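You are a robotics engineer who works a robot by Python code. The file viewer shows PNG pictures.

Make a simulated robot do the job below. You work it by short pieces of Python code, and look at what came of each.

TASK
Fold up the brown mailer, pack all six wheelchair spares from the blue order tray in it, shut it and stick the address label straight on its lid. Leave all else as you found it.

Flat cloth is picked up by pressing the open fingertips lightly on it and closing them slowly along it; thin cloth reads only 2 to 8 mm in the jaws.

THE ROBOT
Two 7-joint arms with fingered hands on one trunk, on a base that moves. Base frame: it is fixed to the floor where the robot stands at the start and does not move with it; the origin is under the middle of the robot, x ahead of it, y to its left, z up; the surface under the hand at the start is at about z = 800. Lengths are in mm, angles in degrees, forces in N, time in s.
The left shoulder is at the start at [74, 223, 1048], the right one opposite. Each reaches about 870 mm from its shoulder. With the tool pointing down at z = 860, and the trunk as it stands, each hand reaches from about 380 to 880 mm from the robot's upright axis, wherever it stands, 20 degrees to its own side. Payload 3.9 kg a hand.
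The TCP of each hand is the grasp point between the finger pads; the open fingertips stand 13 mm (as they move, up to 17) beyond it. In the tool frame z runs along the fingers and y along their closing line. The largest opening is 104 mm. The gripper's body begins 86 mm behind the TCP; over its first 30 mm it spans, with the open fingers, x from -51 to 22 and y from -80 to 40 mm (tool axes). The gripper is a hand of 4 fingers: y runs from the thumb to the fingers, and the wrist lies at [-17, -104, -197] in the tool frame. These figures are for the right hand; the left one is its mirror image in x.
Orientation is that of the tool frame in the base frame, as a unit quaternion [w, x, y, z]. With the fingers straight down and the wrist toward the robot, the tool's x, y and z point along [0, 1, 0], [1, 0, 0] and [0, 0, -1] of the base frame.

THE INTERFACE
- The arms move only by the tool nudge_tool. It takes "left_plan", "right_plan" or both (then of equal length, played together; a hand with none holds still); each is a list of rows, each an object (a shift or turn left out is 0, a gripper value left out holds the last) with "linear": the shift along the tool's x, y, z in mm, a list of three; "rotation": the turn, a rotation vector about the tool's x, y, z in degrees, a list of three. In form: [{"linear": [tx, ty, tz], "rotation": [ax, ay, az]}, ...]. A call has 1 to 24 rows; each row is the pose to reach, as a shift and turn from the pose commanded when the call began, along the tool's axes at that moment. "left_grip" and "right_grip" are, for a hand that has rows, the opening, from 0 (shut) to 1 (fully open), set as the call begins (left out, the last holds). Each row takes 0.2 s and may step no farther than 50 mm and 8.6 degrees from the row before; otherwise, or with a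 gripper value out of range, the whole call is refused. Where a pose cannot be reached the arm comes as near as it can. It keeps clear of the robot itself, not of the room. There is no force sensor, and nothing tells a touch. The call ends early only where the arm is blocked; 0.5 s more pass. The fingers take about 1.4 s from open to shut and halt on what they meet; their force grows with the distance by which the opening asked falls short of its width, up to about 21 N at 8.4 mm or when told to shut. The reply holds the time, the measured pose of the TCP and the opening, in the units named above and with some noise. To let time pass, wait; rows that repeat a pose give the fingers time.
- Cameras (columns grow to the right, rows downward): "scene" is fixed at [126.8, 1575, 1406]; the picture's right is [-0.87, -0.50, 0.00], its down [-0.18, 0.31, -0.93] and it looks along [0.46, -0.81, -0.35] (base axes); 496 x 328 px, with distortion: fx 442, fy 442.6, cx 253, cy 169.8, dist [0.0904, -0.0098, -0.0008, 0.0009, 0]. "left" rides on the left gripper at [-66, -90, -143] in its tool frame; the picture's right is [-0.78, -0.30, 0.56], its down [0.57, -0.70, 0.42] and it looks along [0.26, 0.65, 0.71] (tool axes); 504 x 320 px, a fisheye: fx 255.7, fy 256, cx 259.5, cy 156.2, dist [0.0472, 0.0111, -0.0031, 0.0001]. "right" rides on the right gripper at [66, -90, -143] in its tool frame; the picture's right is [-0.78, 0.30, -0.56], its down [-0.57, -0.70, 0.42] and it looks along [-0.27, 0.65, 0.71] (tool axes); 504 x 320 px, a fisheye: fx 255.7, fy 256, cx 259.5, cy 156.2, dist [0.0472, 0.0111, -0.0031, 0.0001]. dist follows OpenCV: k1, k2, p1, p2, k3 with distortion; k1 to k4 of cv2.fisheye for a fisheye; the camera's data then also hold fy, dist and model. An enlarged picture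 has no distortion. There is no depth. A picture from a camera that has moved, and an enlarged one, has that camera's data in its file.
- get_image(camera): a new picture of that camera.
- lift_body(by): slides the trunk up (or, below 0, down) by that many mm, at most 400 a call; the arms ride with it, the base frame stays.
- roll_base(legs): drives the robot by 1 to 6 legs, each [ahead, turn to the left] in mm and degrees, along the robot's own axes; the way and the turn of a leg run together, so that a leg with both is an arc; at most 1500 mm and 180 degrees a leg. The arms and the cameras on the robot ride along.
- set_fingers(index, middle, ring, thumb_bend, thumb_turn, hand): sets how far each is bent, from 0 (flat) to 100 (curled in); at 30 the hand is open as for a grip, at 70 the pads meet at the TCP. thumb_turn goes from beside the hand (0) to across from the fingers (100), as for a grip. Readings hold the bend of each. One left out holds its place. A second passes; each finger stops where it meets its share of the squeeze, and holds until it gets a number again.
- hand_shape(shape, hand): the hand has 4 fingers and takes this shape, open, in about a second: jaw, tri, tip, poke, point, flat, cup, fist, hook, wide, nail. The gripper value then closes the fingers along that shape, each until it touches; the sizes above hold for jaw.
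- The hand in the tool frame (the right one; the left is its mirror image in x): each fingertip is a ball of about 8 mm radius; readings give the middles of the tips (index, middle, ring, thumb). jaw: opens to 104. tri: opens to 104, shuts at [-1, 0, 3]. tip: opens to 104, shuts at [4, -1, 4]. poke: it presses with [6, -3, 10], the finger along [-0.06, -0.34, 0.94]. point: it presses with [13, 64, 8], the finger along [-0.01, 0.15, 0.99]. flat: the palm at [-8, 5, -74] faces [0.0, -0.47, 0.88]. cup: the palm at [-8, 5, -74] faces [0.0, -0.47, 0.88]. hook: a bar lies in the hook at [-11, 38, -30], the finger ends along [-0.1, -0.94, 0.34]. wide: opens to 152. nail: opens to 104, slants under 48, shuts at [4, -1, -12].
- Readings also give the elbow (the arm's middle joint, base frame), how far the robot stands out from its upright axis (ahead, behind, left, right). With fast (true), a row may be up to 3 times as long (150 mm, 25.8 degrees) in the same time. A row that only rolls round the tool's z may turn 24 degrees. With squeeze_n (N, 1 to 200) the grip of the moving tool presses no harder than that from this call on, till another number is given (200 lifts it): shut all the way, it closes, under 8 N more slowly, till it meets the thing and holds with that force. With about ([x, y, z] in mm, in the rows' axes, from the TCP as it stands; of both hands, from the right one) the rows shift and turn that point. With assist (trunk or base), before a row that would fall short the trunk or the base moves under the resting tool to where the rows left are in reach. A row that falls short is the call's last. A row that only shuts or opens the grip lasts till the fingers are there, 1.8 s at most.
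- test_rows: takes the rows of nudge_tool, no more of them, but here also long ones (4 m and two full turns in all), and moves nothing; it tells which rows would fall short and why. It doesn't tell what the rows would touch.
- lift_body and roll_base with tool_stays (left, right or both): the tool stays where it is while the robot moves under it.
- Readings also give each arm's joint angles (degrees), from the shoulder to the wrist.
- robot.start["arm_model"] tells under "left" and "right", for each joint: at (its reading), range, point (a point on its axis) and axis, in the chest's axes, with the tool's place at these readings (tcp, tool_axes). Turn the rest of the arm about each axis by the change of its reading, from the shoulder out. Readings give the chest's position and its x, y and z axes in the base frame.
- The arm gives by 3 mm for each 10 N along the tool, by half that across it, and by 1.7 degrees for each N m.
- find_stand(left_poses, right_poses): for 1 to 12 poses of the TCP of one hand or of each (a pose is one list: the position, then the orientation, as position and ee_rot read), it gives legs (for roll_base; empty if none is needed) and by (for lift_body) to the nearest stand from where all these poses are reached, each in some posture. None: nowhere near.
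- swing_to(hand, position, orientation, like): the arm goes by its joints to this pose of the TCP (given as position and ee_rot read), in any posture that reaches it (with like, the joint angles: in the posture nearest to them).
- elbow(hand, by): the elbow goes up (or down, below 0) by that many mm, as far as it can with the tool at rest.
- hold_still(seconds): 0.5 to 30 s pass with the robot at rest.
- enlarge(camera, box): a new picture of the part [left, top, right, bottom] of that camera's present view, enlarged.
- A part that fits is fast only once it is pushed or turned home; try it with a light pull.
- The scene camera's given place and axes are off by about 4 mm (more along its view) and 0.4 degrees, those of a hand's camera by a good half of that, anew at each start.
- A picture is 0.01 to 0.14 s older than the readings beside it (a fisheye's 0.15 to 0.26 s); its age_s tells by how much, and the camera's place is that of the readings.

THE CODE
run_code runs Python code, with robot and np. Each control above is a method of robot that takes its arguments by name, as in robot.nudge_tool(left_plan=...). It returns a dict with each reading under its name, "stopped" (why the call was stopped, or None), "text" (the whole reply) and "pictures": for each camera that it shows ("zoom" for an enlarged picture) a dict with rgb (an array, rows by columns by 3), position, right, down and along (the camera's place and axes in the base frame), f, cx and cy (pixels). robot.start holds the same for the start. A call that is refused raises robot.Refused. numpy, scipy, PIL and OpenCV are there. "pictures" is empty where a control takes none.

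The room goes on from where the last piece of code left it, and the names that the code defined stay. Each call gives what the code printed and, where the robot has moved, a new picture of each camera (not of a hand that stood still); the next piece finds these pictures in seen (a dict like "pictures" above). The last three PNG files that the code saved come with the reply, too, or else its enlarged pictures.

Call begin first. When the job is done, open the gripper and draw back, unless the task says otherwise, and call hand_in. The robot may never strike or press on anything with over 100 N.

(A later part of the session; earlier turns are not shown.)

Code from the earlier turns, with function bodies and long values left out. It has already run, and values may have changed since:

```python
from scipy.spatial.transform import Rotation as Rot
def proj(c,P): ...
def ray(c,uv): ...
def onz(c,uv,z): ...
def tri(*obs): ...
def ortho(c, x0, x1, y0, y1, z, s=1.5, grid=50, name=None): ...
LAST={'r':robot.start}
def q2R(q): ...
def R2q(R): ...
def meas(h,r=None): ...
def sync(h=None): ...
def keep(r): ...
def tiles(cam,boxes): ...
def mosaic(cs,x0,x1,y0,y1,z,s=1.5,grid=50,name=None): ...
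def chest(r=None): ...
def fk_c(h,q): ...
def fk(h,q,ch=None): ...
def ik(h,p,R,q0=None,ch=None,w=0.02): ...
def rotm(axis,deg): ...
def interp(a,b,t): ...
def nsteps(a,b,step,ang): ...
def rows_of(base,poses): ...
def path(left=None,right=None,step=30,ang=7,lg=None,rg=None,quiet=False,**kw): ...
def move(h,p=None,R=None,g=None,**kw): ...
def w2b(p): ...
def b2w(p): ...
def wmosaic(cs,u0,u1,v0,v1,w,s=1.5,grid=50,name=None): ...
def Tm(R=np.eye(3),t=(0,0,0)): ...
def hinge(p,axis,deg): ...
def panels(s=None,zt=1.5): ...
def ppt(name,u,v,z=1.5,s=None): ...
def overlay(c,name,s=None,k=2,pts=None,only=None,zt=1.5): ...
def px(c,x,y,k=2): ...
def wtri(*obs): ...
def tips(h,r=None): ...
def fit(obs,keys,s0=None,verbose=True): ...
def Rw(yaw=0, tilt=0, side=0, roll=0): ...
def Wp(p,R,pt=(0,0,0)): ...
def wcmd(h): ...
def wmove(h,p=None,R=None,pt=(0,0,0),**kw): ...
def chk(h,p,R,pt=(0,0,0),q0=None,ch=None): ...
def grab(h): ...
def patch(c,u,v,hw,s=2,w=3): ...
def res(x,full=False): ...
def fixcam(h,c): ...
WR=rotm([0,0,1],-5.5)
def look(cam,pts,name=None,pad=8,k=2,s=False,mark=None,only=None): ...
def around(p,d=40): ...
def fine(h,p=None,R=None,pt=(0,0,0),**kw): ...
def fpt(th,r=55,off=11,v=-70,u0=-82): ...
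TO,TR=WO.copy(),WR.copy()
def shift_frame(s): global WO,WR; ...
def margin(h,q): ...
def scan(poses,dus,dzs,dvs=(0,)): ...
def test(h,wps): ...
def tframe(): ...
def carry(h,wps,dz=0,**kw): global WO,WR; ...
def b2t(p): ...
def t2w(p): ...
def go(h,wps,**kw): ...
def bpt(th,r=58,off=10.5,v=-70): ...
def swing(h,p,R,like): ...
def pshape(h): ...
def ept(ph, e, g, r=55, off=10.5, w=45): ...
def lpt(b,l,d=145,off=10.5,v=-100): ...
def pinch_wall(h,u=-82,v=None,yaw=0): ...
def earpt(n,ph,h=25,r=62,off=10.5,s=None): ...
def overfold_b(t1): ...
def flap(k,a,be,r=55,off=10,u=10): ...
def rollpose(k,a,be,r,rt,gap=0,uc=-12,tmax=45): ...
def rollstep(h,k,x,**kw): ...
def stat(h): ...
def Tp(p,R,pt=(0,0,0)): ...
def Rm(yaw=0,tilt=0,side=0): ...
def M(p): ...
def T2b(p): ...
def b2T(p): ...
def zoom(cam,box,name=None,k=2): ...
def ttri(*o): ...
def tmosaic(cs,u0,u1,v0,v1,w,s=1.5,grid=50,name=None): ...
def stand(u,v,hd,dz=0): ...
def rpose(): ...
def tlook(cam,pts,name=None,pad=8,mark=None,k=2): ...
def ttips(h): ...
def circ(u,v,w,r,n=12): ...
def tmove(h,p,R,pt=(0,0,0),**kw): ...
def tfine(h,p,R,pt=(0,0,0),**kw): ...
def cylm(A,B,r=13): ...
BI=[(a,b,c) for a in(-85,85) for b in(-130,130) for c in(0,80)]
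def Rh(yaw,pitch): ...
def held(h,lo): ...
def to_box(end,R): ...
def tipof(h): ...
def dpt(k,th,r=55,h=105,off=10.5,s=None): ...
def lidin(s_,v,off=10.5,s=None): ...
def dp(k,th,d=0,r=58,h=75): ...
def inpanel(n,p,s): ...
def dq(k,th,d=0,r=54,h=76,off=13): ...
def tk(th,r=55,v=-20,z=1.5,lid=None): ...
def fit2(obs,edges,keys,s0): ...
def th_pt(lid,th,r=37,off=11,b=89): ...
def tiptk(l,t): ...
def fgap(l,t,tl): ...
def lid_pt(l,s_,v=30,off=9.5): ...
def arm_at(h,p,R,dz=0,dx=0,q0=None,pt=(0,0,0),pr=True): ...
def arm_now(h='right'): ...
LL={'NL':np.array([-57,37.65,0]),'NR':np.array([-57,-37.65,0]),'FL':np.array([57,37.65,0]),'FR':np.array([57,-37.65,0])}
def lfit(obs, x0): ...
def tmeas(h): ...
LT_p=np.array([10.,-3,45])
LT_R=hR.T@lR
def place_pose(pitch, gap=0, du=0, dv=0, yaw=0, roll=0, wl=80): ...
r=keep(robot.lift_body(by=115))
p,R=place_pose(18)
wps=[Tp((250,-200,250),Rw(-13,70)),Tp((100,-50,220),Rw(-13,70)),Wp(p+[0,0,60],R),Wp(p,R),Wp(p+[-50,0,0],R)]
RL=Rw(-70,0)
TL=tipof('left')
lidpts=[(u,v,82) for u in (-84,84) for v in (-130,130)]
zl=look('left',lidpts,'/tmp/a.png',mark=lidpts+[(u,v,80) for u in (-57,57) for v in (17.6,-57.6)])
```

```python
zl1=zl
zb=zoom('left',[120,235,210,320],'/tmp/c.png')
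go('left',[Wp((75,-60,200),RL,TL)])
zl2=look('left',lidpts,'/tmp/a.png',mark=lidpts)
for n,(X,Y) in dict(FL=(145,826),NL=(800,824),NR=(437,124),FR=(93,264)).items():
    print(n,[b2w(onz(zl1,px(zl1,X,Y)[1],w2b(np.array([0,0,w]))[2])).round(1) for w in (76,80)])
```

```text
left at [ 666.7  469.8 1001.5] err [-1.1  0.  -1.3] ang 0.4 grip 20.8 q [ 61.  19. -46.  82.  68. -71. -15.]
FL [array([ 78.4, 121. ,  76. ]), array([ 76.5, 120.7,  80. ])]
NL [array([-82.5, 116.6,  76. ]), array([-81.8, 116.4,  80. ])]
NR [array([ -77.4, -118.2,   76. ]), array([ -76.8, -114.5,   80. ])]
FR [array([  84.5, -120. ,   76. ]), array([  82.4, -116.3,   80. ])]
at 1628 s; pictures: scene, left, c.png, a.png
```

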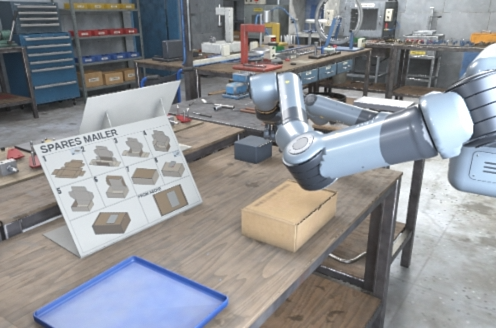

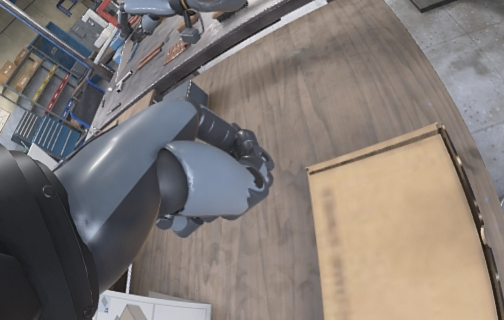

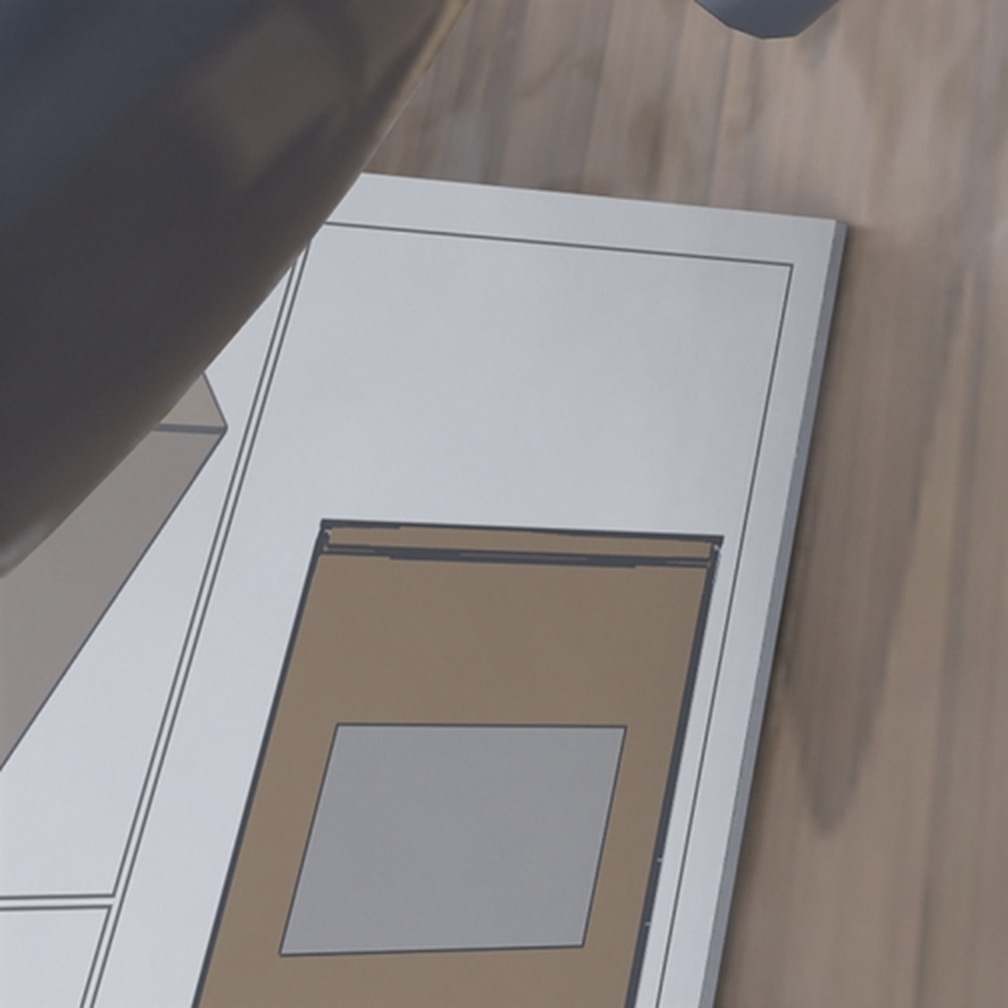

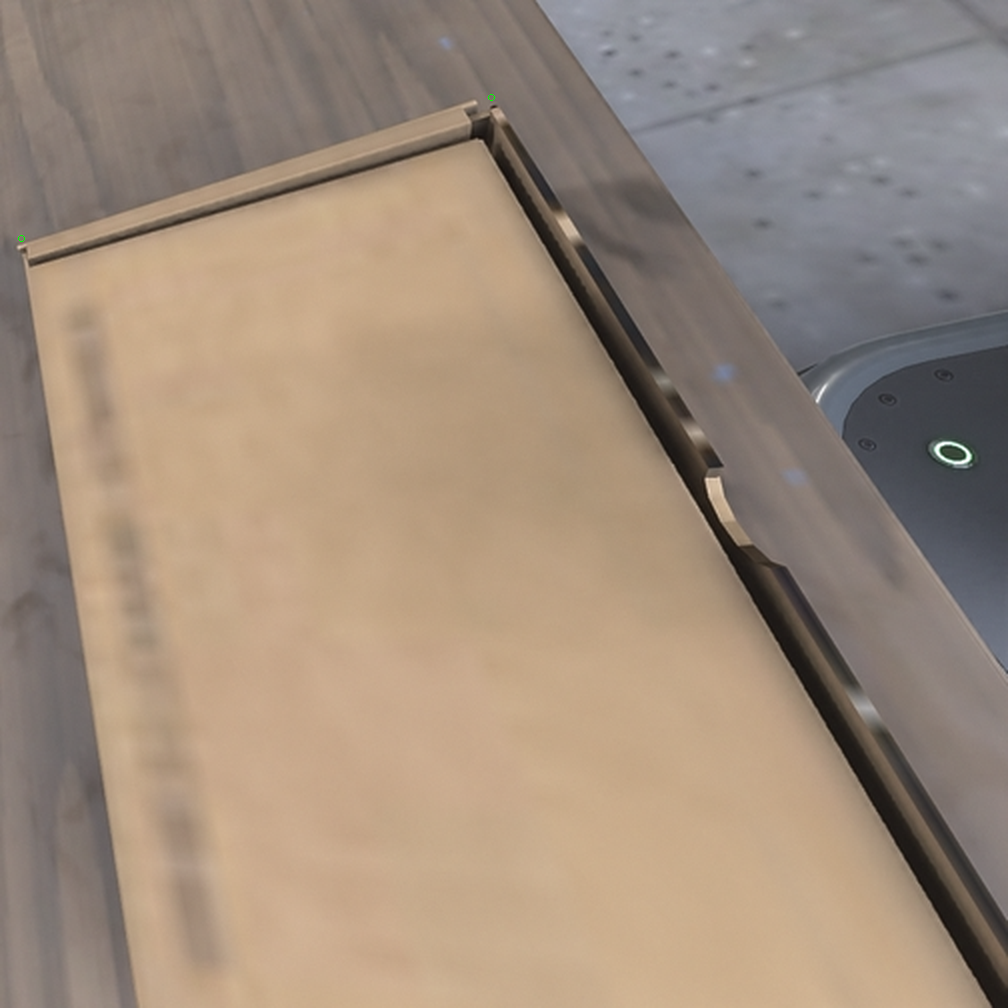

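```python
print(wtri(px(zl1,437,124),px(zl2,481,139)),wtri(px(zl1,93,264),px(zl2,29,266)))
print('rim',wtri(px(zl1,431,95),px(zl2,474,101)),wtri(px(zl1,87,250),px(zl2,19,247)),'notch',wtri(px(zl1,575,327),px(zl2,718,467)),wtri(px(zl1,607,390),px(zl2,780,565)))
go('left',[Wp((70,110,190),RL,TL)])
zl3=look('left',lidpts,'/tmp/a.png',mark=lidpts)
```

```text
(array([ -77.9, -120.7,   73.4]), [0.2, 0.2]) (array([  83.6, -118.4,   77.8]), [0.0, 0.0])
rim (array([ -79.8, -132.4,   78.5]), [0.4, 0.4]) (array([  86.4, -128.4,   78.7]), [0.3, 0.3]) notch (array([-86.8, -12.9,  78.9]), [0.0, 0.0]) (array([-87.6,   8.9,  77. ]), [0.4, 0.4])
left at [677.3 639.5 990.7] err [-1.2  0.  -2.1] ang 0.4 grip 20.8 q [ 48.  38. -35.  93.  77. -76. -28.]
at 1629 s; pictures: scene, left, a.png
```

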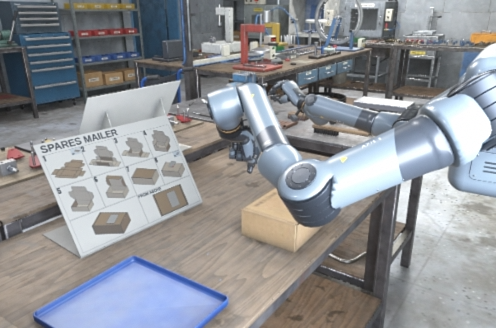

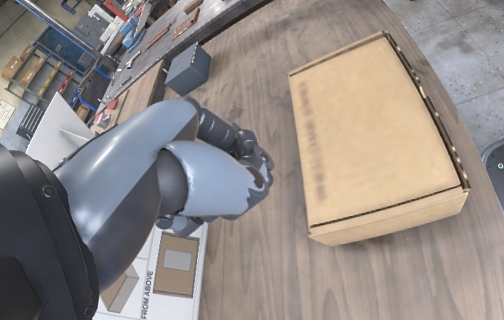

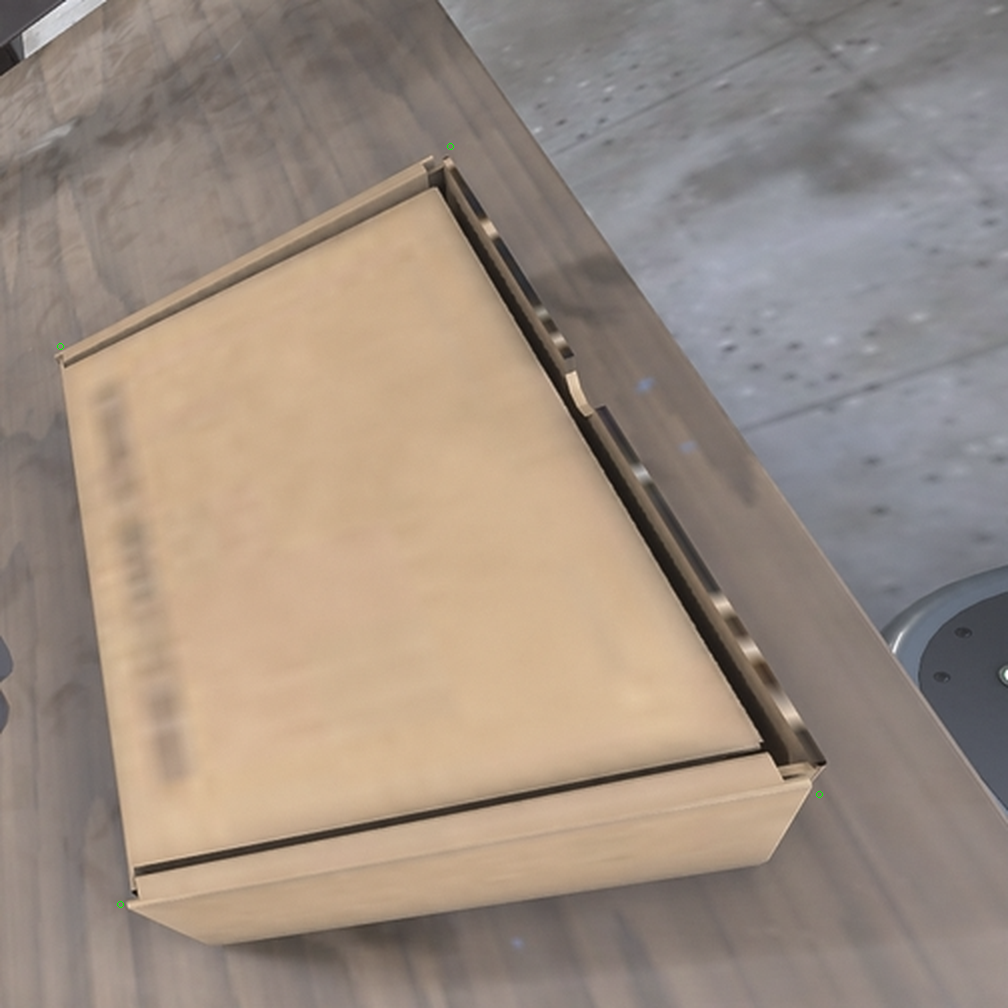

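```python
LD={'FL':wtri(px(zl1,145,826),px(zl3,134,866)),'NL':wtri(px(zl1,800,824),px(zl3,764,744)),'NR':wtri(px(zl1,437,124),px(zl2,481,139),px(zl3,436,187)),'FR':wtri(px(zl1,93,264),px(zl2,29,266),px(zl3,64,367))}
for k,v in LD.items(): print(k,v)
D={k:v[0] for k,v in LD.items()}
for a,b in (('NL','FL'),('NR','FR')): d=D[b]-D[a]; print(np.degrees(np.arctan2(d[1],d[0])),np.linalg.norm(d))
for a,b in (('NR','NL'),('FR','FL')): d=D[b]-D[a]; print(np.degrees(np.arctan2(-d[0],d[1])),np.linalg.norm(d))
print(np.mean(list(D.values()),0))
```

```text
FL (array([ 75.7, 120.1,  84.5]), [1.4, 1.4])
NL (array([-81. , 116.2,  80.2]), [0.8, 0.8])
NR (array([ -76.7, -118.8,   76.4]), [1.0, 0.7, 1.4])
FR (array([  83.3, -117.4,   79.7]), [0.7, 0.4, 1.1])
1.4168332467272344 156.7496417935522
0.5144394719981131 159.98694113771072
1.0496685031010775 235.07894985055663
1.8358961555982831 237.61825255980966
[ 0.3  0.  80.2]
at 1629 s; pictures: none, as the robot has not moved
```

```python
shift_frame({'u':0,'v':0,'yaw':1.2})
p,R=place_pose(19,gap=45,wl=79)
go('right',[Tp((250,-200,260),Rw(-13,70)),Tp((100,-50,230),Rw(-13,70)),Wp(p+[0,0,40],R)],step=15,ang=4)
arm_now()
go('right',[Wp(p,R)],step=8)
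arm_now(); print(LAST['r']['right_fingertips'])
def lab_pred():
    hp,hR=meas('right'); return [b2w(hp+hR@(LT_p+LT_R@LL[n])) for n in ('NL','NR','FR','FL')]
TGT=[(u,v,79) for u in (-57,57) for v in (17.65,-57.65)]
LR=[(u,v,w) for u in (-90,90) for v in (-80,50) for w in (75,170)]
zl=look('left',LR,'/tmp/a.png',mark=lab_pred()+TGT)
zs=look('scene',LR,'/tmp/b.png',mark=lab_pred()+TGT)
zr=look('right',LR,'/tmp/c.png',mark=lab_pred()+TGT)
```

```text
box in table frame [ 29.  100.3   0. ] yaw 1.4
right at [551.5 497.7 997.6] err [-1.5 -0.3 -0.9] ang 0.2 grip 0.0 q [-13.  19. -48. 127.  76.  57. -99.]
q [-13.  19. -48. 127.  76.  57. -99.] chest w 435 elbow [-457. -179.  159.] j6 [-230.   91.  152.] ax6 [ 0.4  0.  -0.9] j7 [-179.   85.  172.] ax7 [ 0.9 -0.1  0.4]
right at [552.6 497.4 956.4] err [-0.4 -0.6 -2.1] ang 0.3 grip 0.0 q [-12.  19. -49. 120.  73.  60. -93.]
q [-12.  19. -49. 120.  73.  60. -93.] chest w 435 elbow [-453. -178.  158.] j6 [-229.   90.  112.] ax6 [ 0.3 -0.1 -0.9] j7 [-178.   85.  131.] ax7 [ 0.9 -0.1  0.4]
[[7.0, 5.8, 3.5], [-11.2, 6.1, 3.2], [-30.1, -4.7, -62.2], [-1.4, -7.2, 2.8]]
at 1640 s; pictures: scene, right, a.png, b.png, c.png
```

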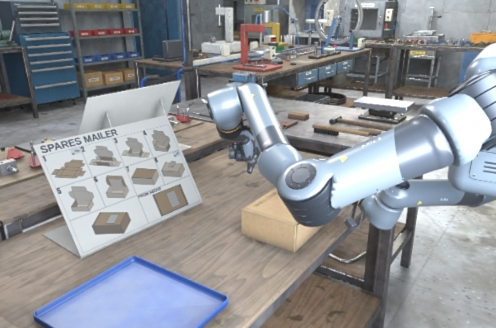

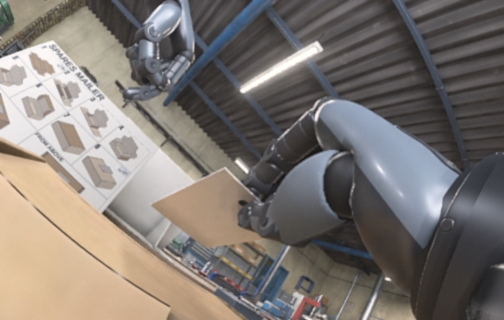

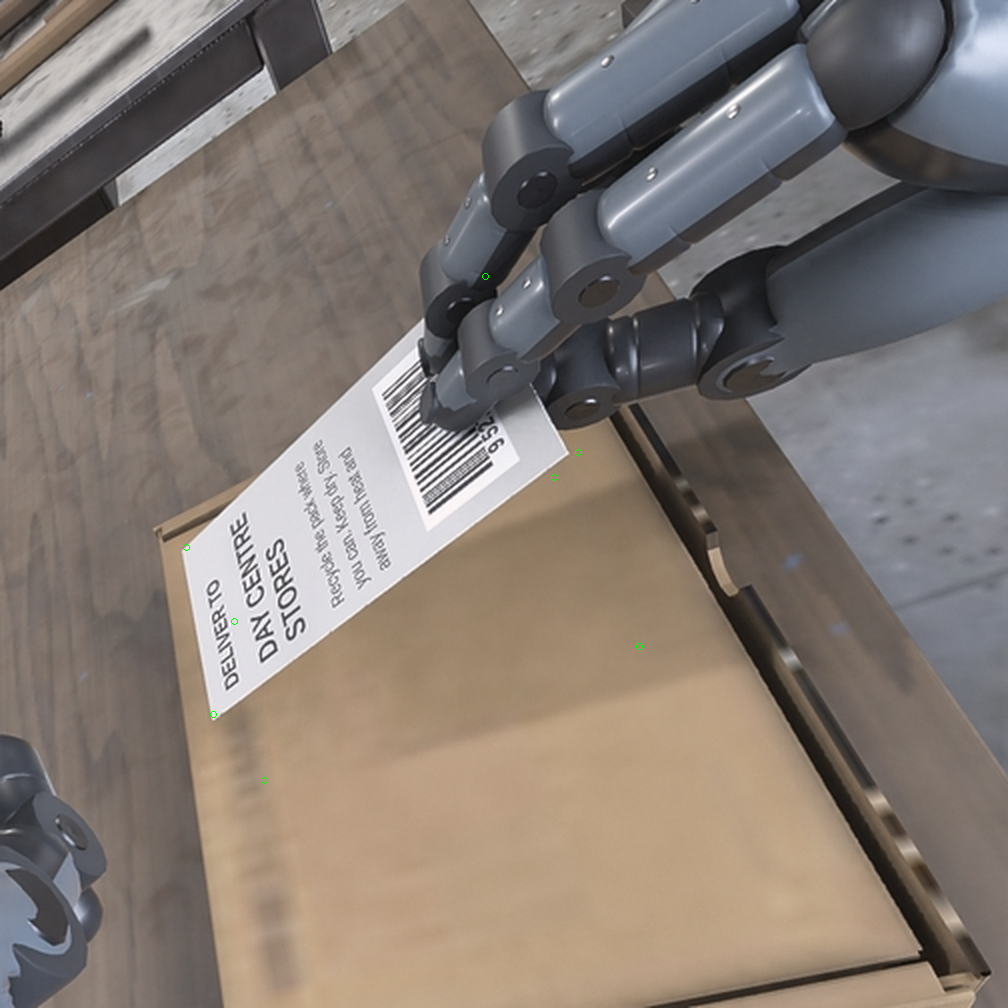

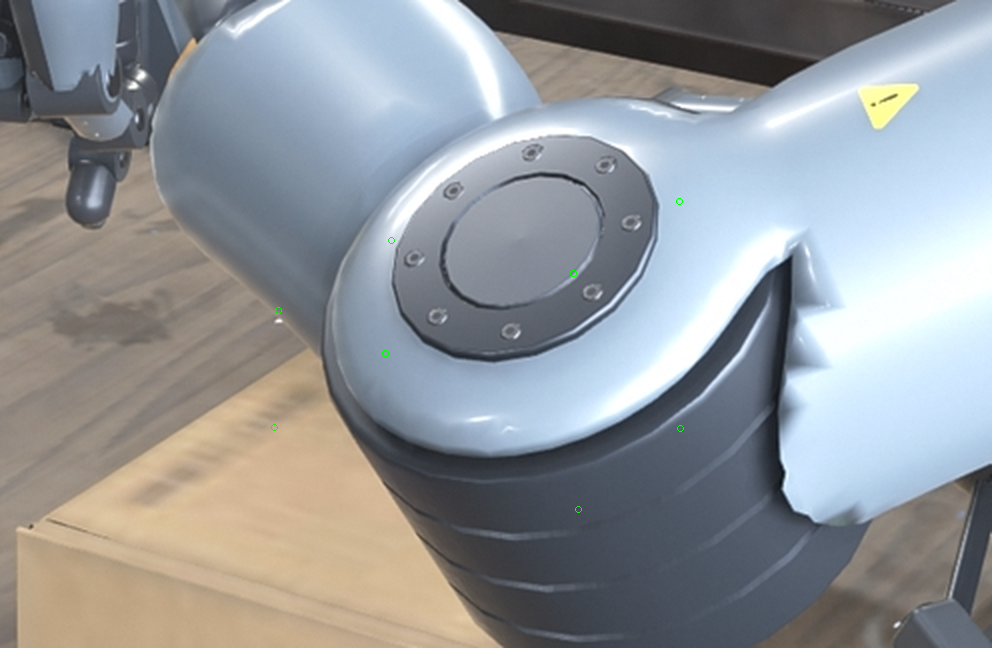

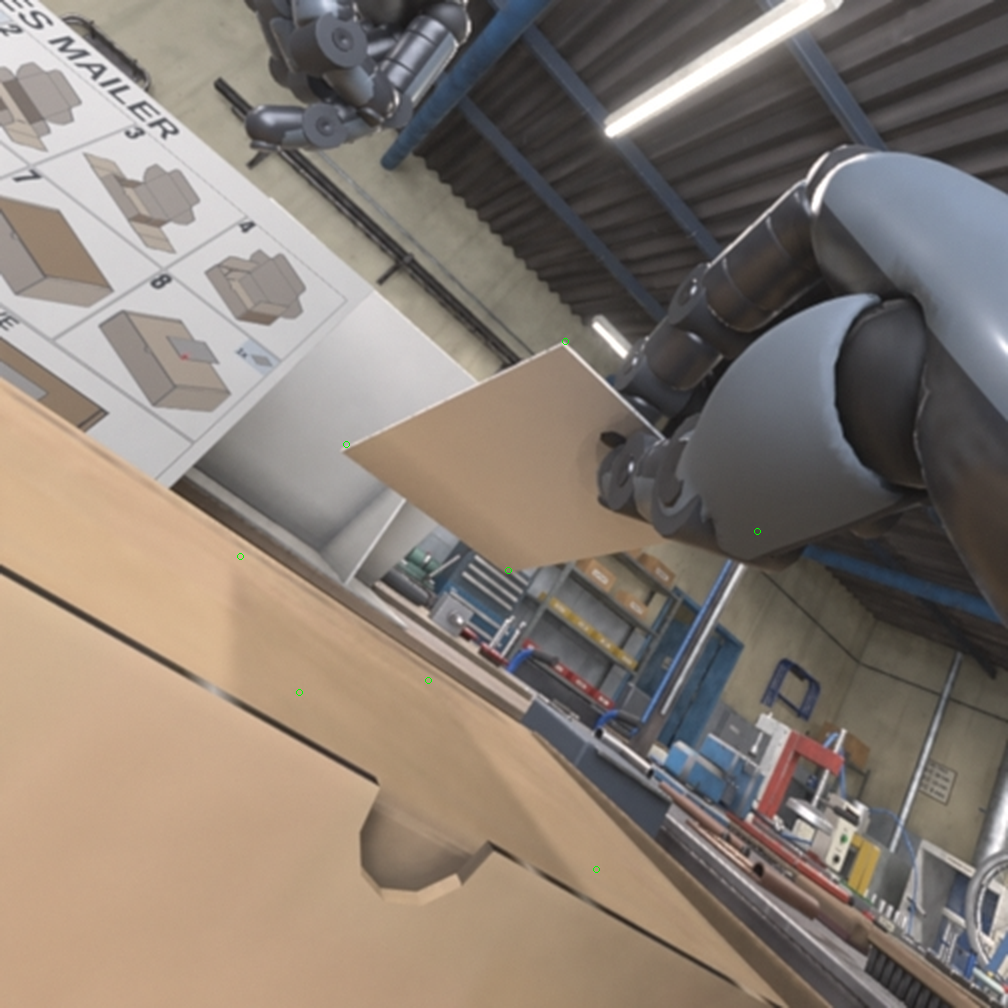

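```python
def lab_fit(obs):
    hp,hR=tmeas('right'); x0=np.r_[hp+hR@LT_p,Rot.from_matrix(hR@LT_R).as_rotvec()]
    lp,lR=lfit(obs,x0); Rb=WR.T@TR@lR
    print('box frame centre',b2w(T2b(lp)).round(1),'ypr',Rot.from_matrix(Rb).as_euler('ZYX',degrees=True).round(1),{n:b2w(T2b(lp+lR@LL[n])).round(1) for n in LL})
    return hR.T@(lp-hp),hR.T@lR
a,b=lab_fit([(zl,'NL',568,453),(zl,'FL',213,719),(zl,'FR',183,545),(zr,'NL',562,343),(zr,'FL',341,451),(zr,'FR',505,571)])
print(a,b); LT_p,LT_R=a,b
p,R=place_pose(19,gap=8,wl=79)
go('right',[Wp(p,R)],step=5)
arm_now(); print(tips('right'))
LR=[(u,v,w) for u in (-110,80) for v in (-70,30) for w in (75,130)]
zl=look('left',LR,'/tmp/a.png',mark=lab_pred()+TGT)
zr=look('right',LR,'/tmp/c.png',mark=lab_pred()+TGT)
```

```text
centre [ 34.   79.3 140.4] yaw,pitch,roll [ 1.1 20.7 -2. ] res [ 0.1  0.5  0.1 -0.3 -0.1  1.5  0.5 -0.2  0.2  0.2  1.1 -0.1]
box frame centre [  4.5 -21.2 140.4] ypr [-0.3 20.7 -2. ] {'NL': array([-49.1,  16.7, 159.3]), 'NR': array([-48.5, -58.5, 161.8]), 'FL': array([ 57.5,  16.2, 119.1]), 'FR': array([ 58.1, -59. , 121.5])}
[ 9.9 -2.4 46.8] [[ 0.2  1.  -0. ]
 [-0.1  0.   1. ]
 [ 1.  -0.2  0.1]]
right at [550.6 498.4 917.2] err [-0.2 -0.1 -3. ] ang 0.3 grip 0.0 q [-10.  18. -52. 110.  69.  66. -84.]
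q [-10.  18. -52. 110.  69.  66. -84.] chest w 436 elbow [-442. -173.  156.] j6 [-229.   94.   69.] ax6 [ 0.3 -0.2 -0.9] j7 [-179.   87.   89.] ax7 [ 0.9 -0.1  0.4]
[[ -36.4  -13.9  121.7]
 [ -40.1  -31.7  123.4]
 [-108.4  -37.2  130.9]
 [ -40.7  -21.1  110.8]]
at 1642 s; pictures: scene, right, a.png, c.png
```

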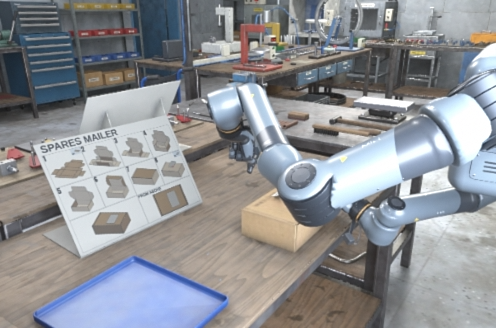

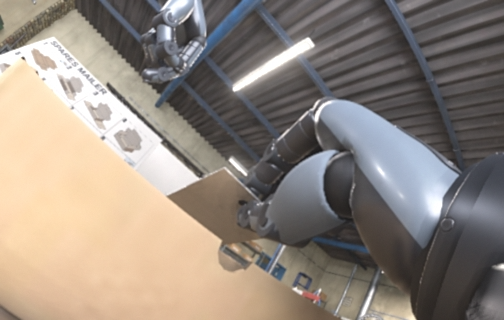

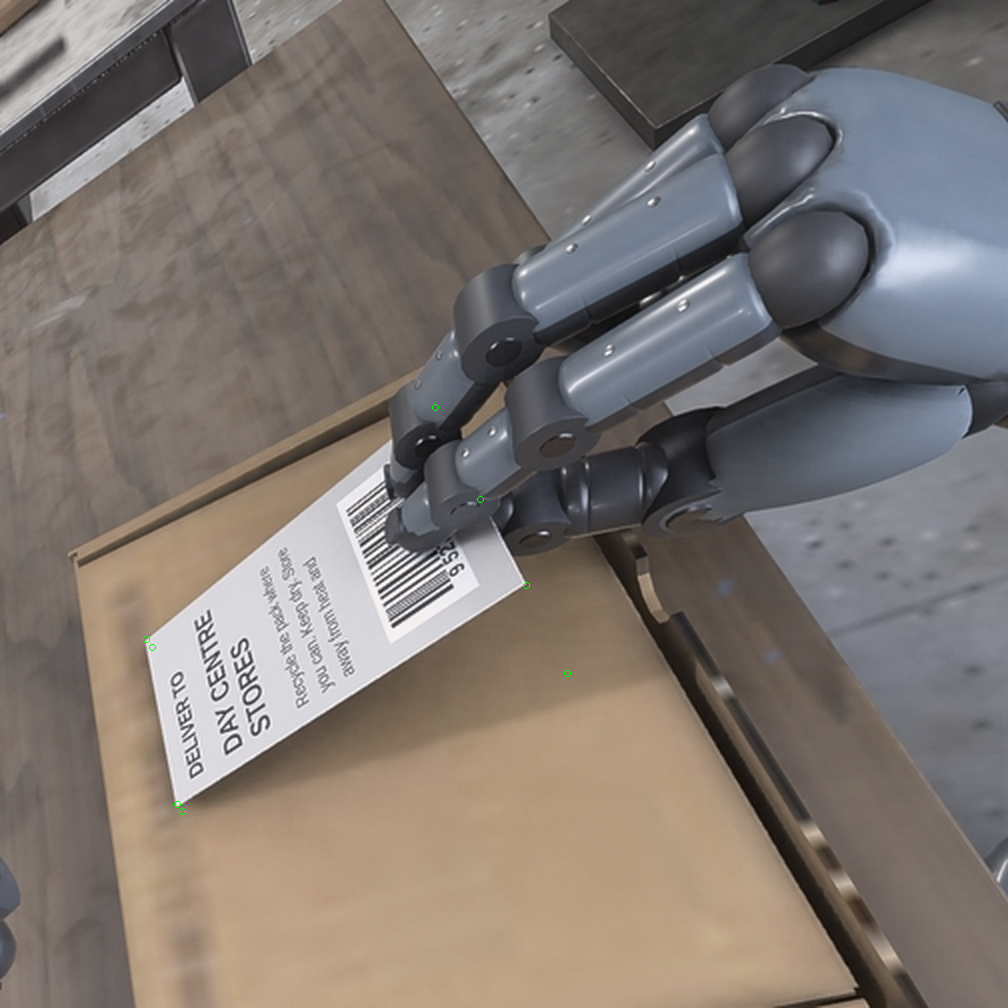

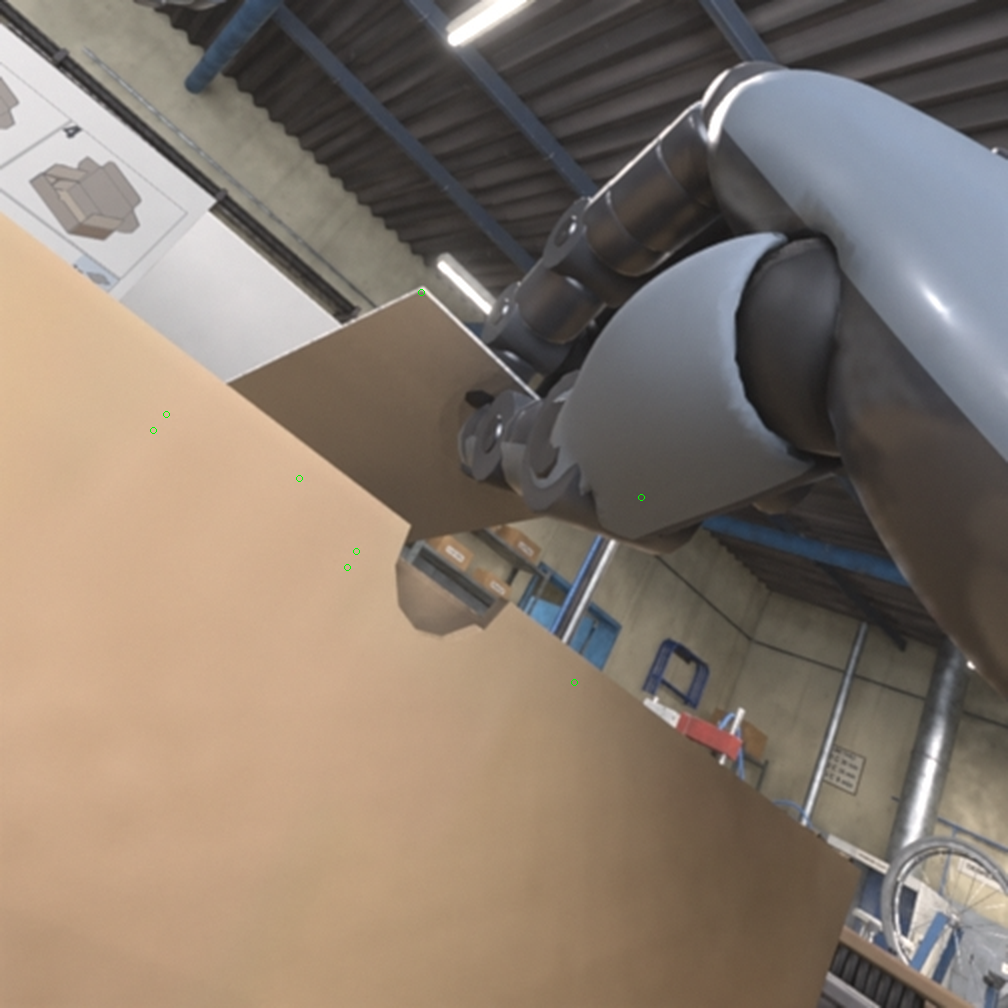

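```python
p,R=place_pose(19,gap=2.5,wl=79)
go('right',[Wp(p,R)],step=2)
print(tips('right'))
TL=tipof('left')
go('left',[Wp((60,40,160),RL,TL),Wp((50,-20,125),RL,TL)],step=15)
go('left',[Wp((50,-20,97),RL,TL)],step=6)
keep(robot.hold_still(seconds=0.5)); print(tips('left')); print(tips('right'))
LR=[(u,v,w) for u in (-90,80) for v in (-70,30) for w in (75,120)]
zl=look('left',LR,'/tmp/a.png',mark=lab_pred()+TGT+[tips('left')[0]])
zs=look('scene',LR,'/tmp/b.png',mark=lab_pred()+TGT+[tips('left')[0]])
zr=look('right',LR,'/tmp/c.png',mark=lab_pred()+TGT)
```

```text
right at [549.8 498.1 913.9] err [-1.  -0.4 -0.8] ang 0.3 grip 0.0 q [-10.  18. -52. 109.  69.  67. -83.]
[[ -37.2  -14.3  118.4]
 [ -40.8  -32.   120.1]
 [-109.1  -37.6  127.6]
 [ -43.8  -21.3  106.9]]
left at [645.8 516.6 923.6] err [ 0.1  1.8 -3.6] ang 0.4 grip 20.8 q [ 48.  24. -47.  90.  63. -67. -17.]
left at [645.2 514.8 897.1] err [-0.5  0.  -2.1] ang 0.4 grip 20.8 q [ 46.  23. -48.  88.  62. -64. -19.]
[[ 49.5 -20.2  95.2]
 [ 58.8  13.2 153.9]
 [ 75.7  22.3 158.6]
 [ 42.7 -33.4 127.3]]
[[ -37.   -14.3  118.4]
 [ -40.7  -32.   120.1]
 [-108.9  -37.5  127.7]
 [ -43.6  -21.3  106.9]]
at 1648 s; pictures: scene, right, left, a.png, b.png, c.png
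```

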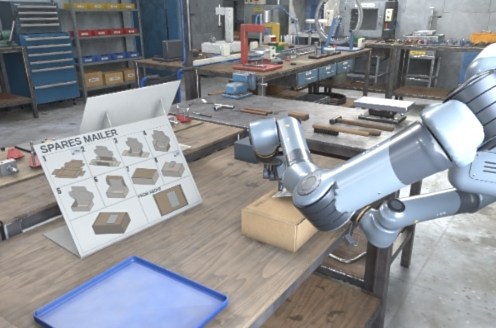

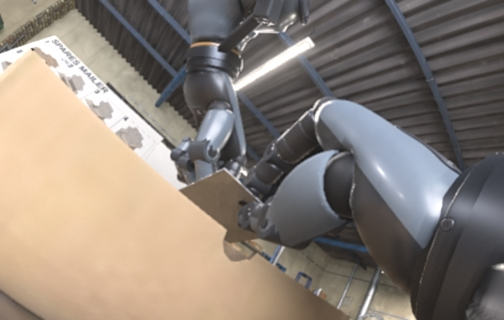

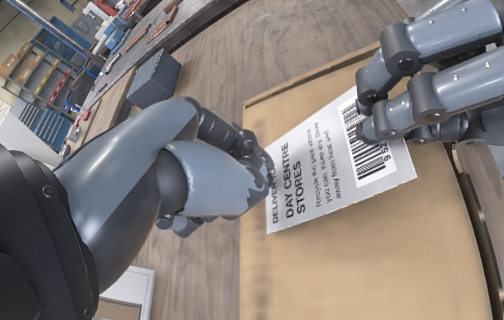

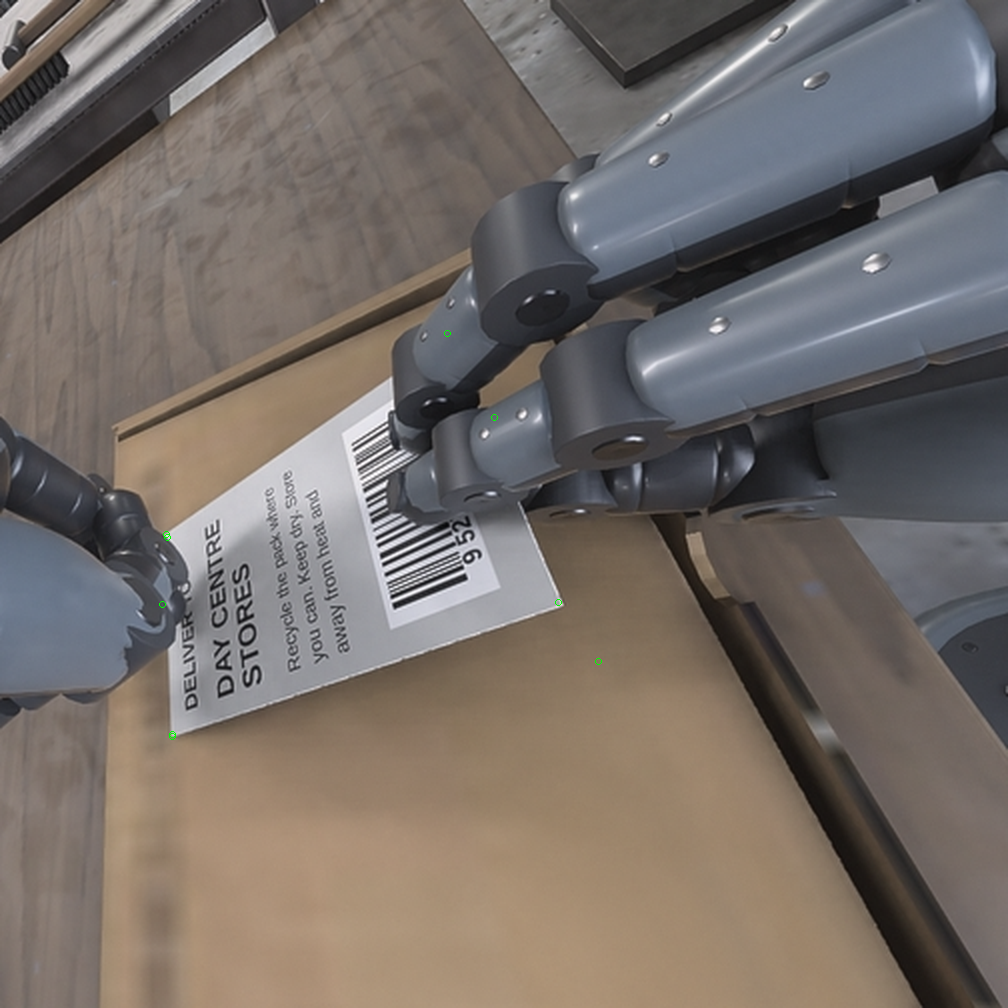

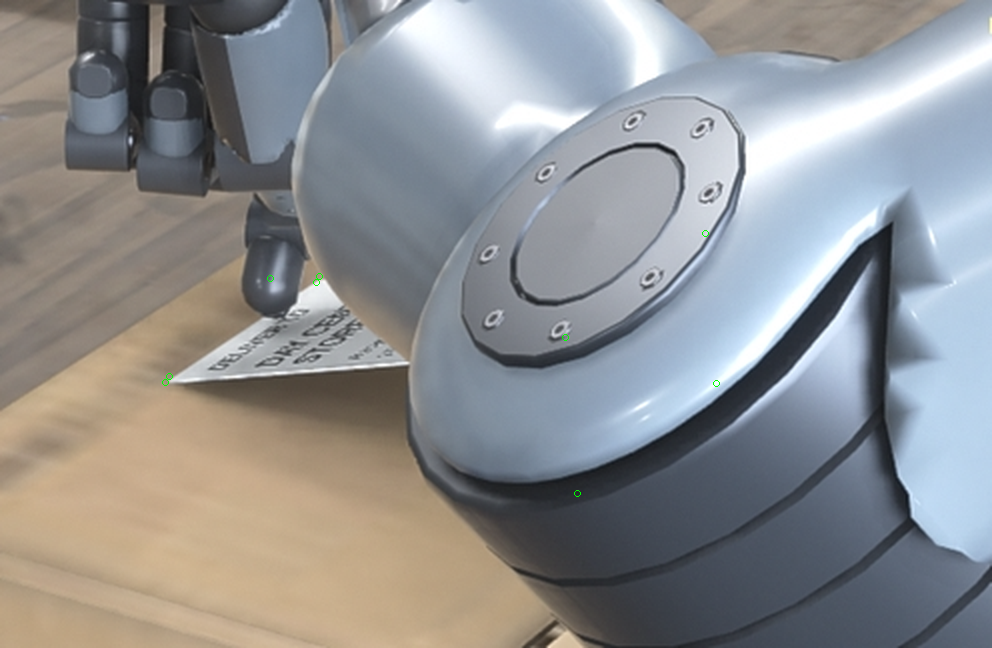

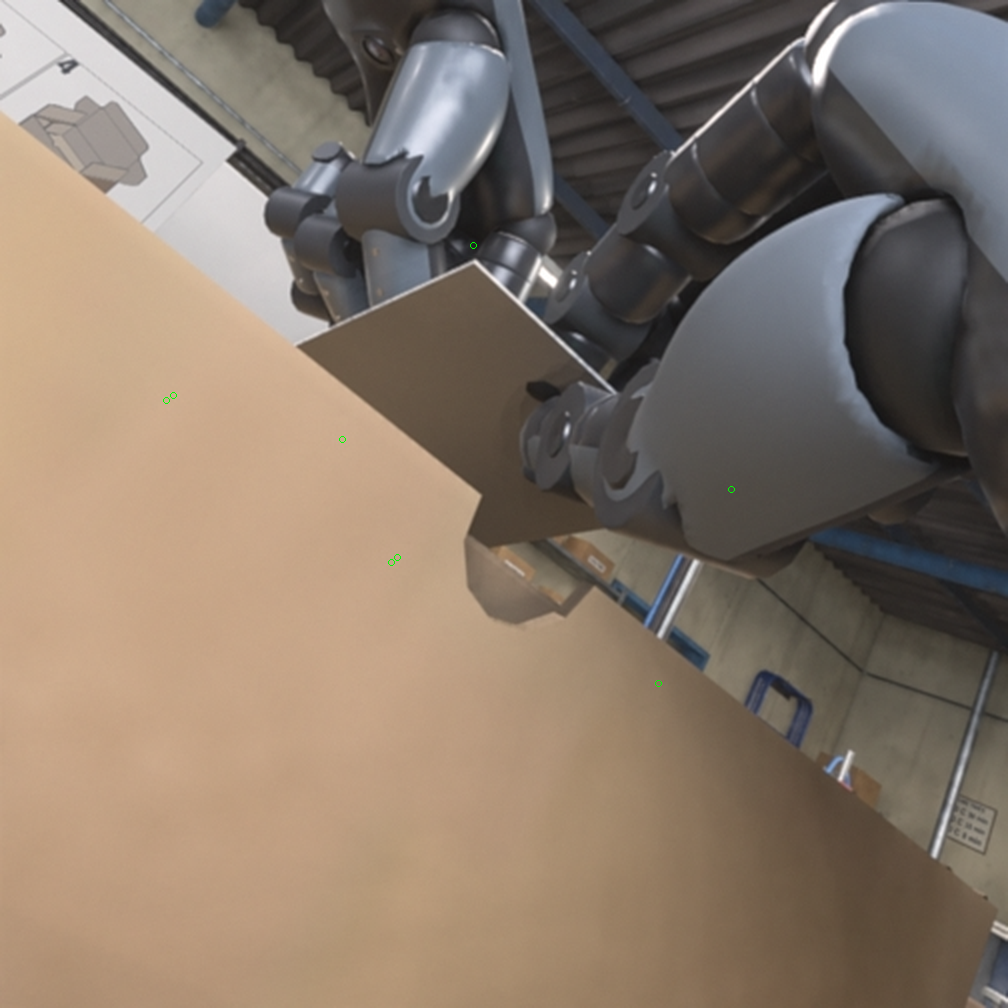

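```python
go('left',[Wp((52,-20,96),RL,TL),Wp((52,-20,88.5),RL,TL)],step=2)
keep(robot.hold_still(seconds=0.5)); print(tips('left'),LAST['r']['left_bend'])
zl=look('left',LR,'/tmp/a.png',mark=lab_pred()+TGT+[tips('left')[0]])
keep(robot.set_fingers(index=55,middle=55,hand='right')); keep(robot.hold_still(seconds=0.5)); print(tips('right'),LAST['r']['right_bend'])
zl=look('left',LR,'/tmp/b.png',mark=lab_pred()+TGT+[tips('left')[0]])
zr=look('right',LR,'/tmp/c.png',mark=lab_pred()+TGT)
```

```text
left at [647.8 514.9 895. ] err [0.1 0.2 4.3] ang 0.7 grip 20.8 q [ 46.  23. -48.  87.  62. -63. -20.]
[[ 51.5 -20.7  91.9]
 [ 61.2  14.1 151.4]
 [ 78.1  23.3 156.1]
 [ 45.1 -32.6 125.2]] [60.0, 100.0, 100.0, 100.0, 85.0]
[[ -32.9  -12.   127.6]
 [ -37.5  -31.   129.5]
 [-109.1  -37.   126.1]
 [ -40.8  -21.4  104.2]] [61.0, 62.0, 100.0, 71.0, 100.0]
at 1652 s; pictures: scene, right, a.png, b.png, c.png
```

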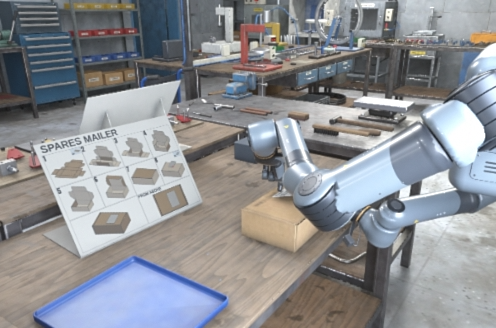

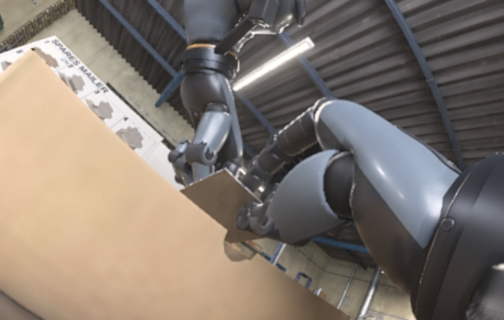

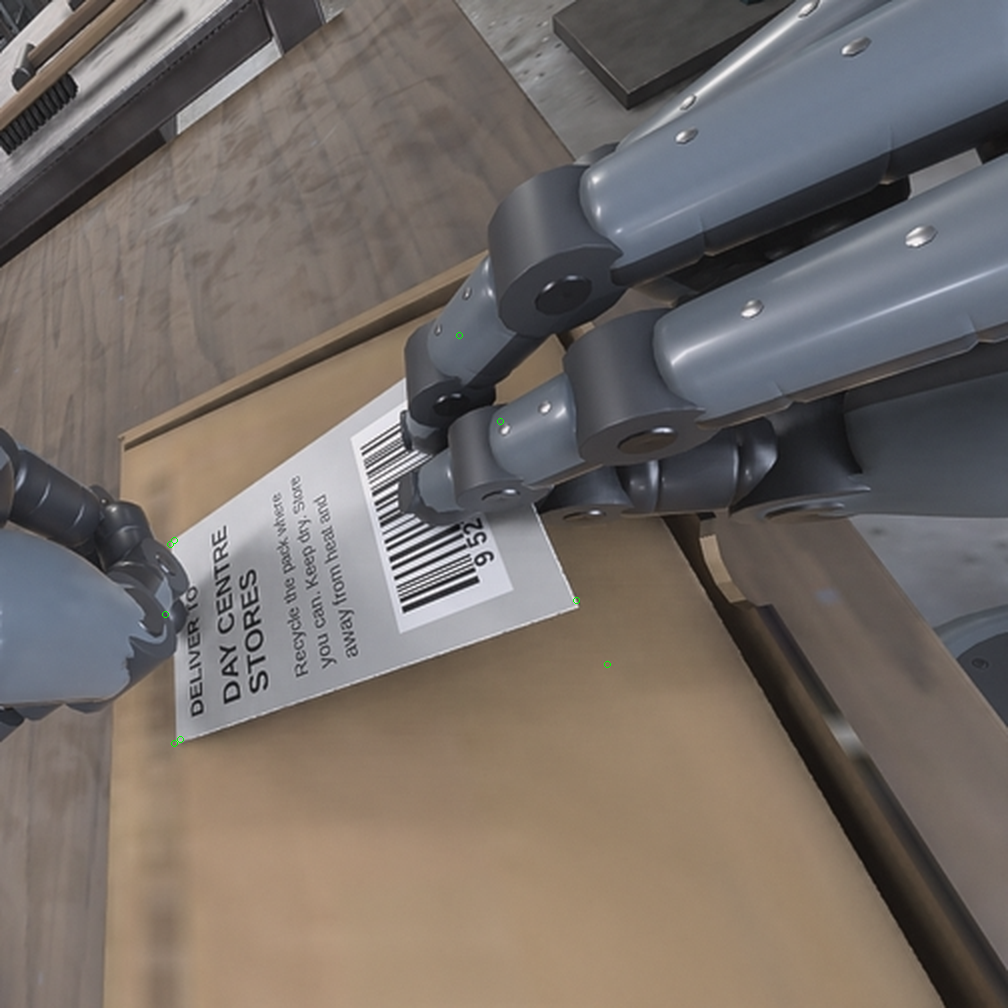

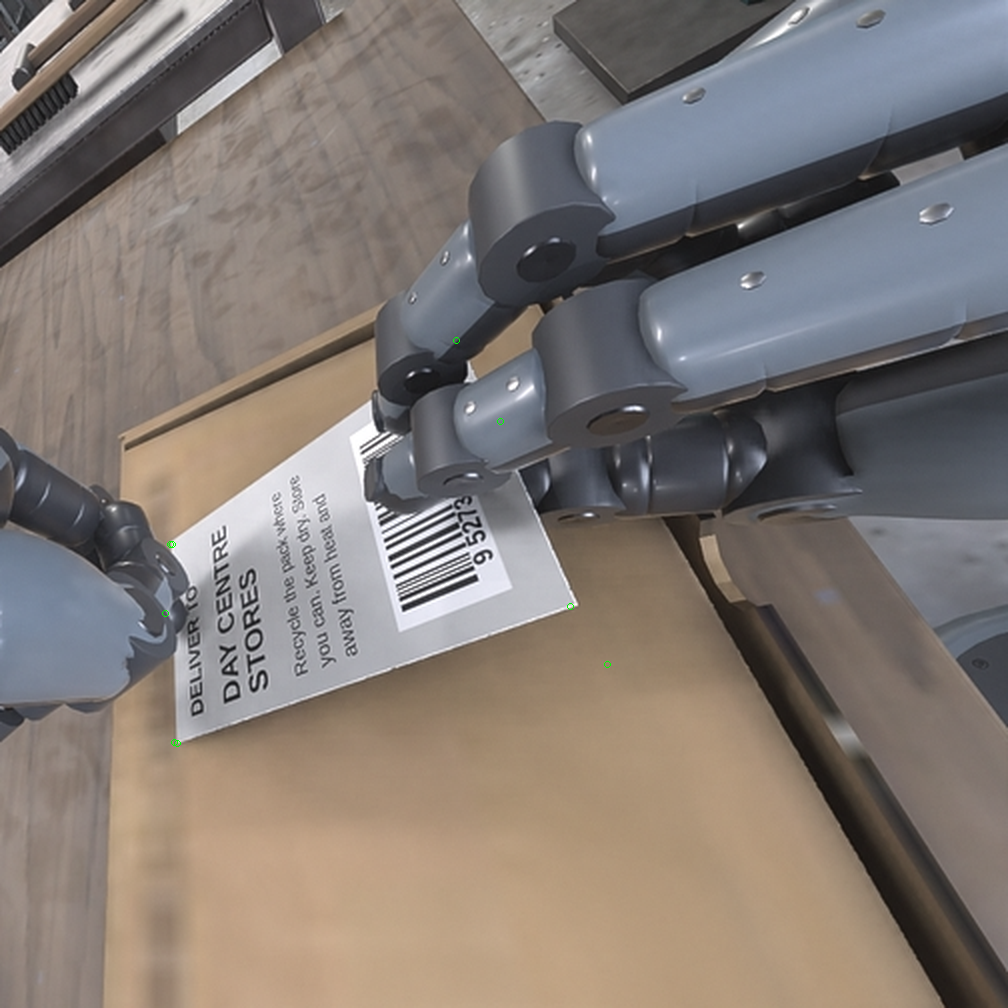

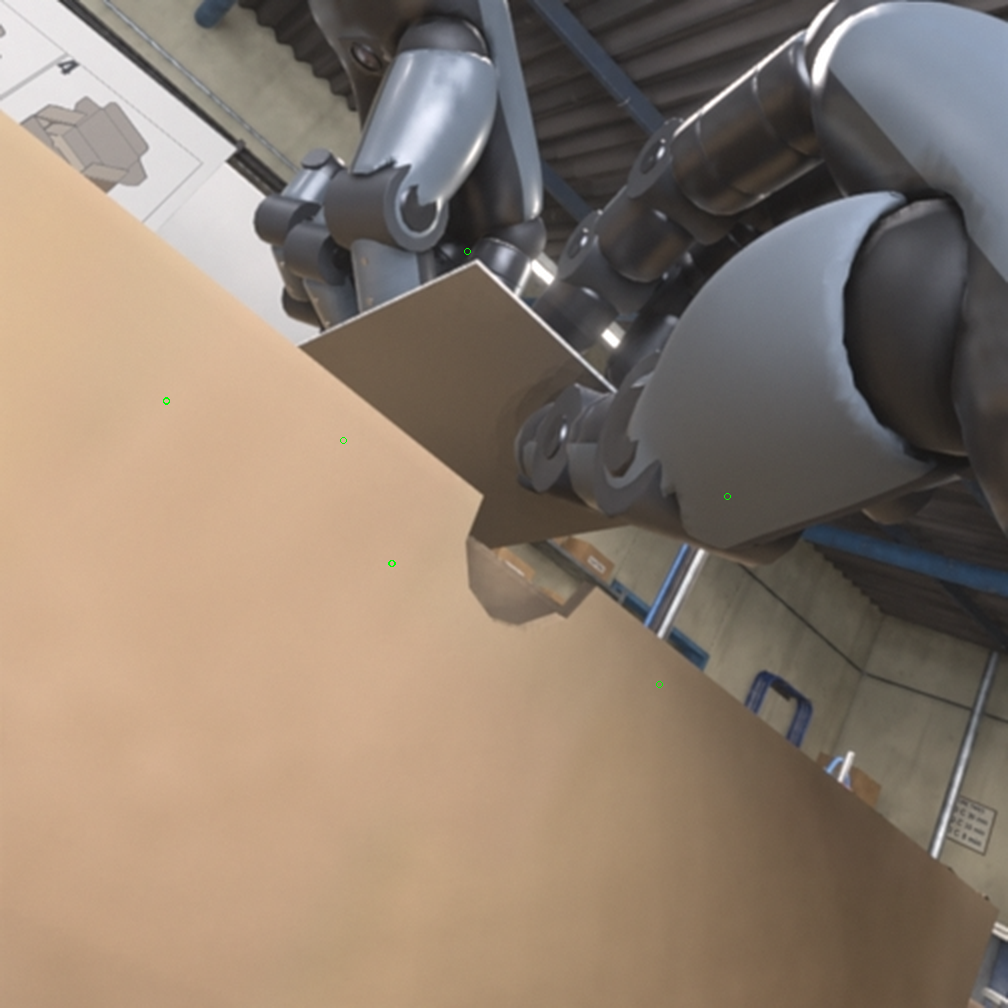

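```python
pc,Rc=wcmd('right')
go('right',[Wp(pc+[-20,0,0],Rc)],step=2.5)
print(tips('right'),tips('left')[0])
zl=look('left',LR,'/tmp/a.png',mark=TGT+[tips('left')[0]])
go('right',[Wp(pc+[-45,0,0],Rc)],step=3)
keep(robot.hold_still(seconds=0.5))
print(tips('right'),tips('left')[0])
zl=look('left',LR,'/tmp/b.png',mark=TGT+[tips('left')[0]])
```

```text
right at [530.5 500.2 913.9] err [-0.4  0.3 -0.8] ang 0.3 grip 19.8 q [-12.  19. -54. 111.  67.  68. -83.]
[[ -50.2  -11.5  136.3]
 [ -54.6  -30.   139.4]
 [-128.5  -36.9  127.6]
 [ -60.2  -21.2  105.9]] [ 51.3 -20.6  91.5]
right at [506.4 502.4 913.1] err [ 0.5  0.7 -1.6] ang 0.2 grip 22.2 q [-15.  21. -56. 113.  65.  70. -83.]
[[ -72.8  -10.6  139.2]
 [ -78.3  -29.6  139. ]
 [-152.6  -36.1  126.8]
 [ -86.7  -19.7  105. ]] [ 51.  -21.6  90.4]
at 1657 s; pictures: scene, right, a.png, b.png
```

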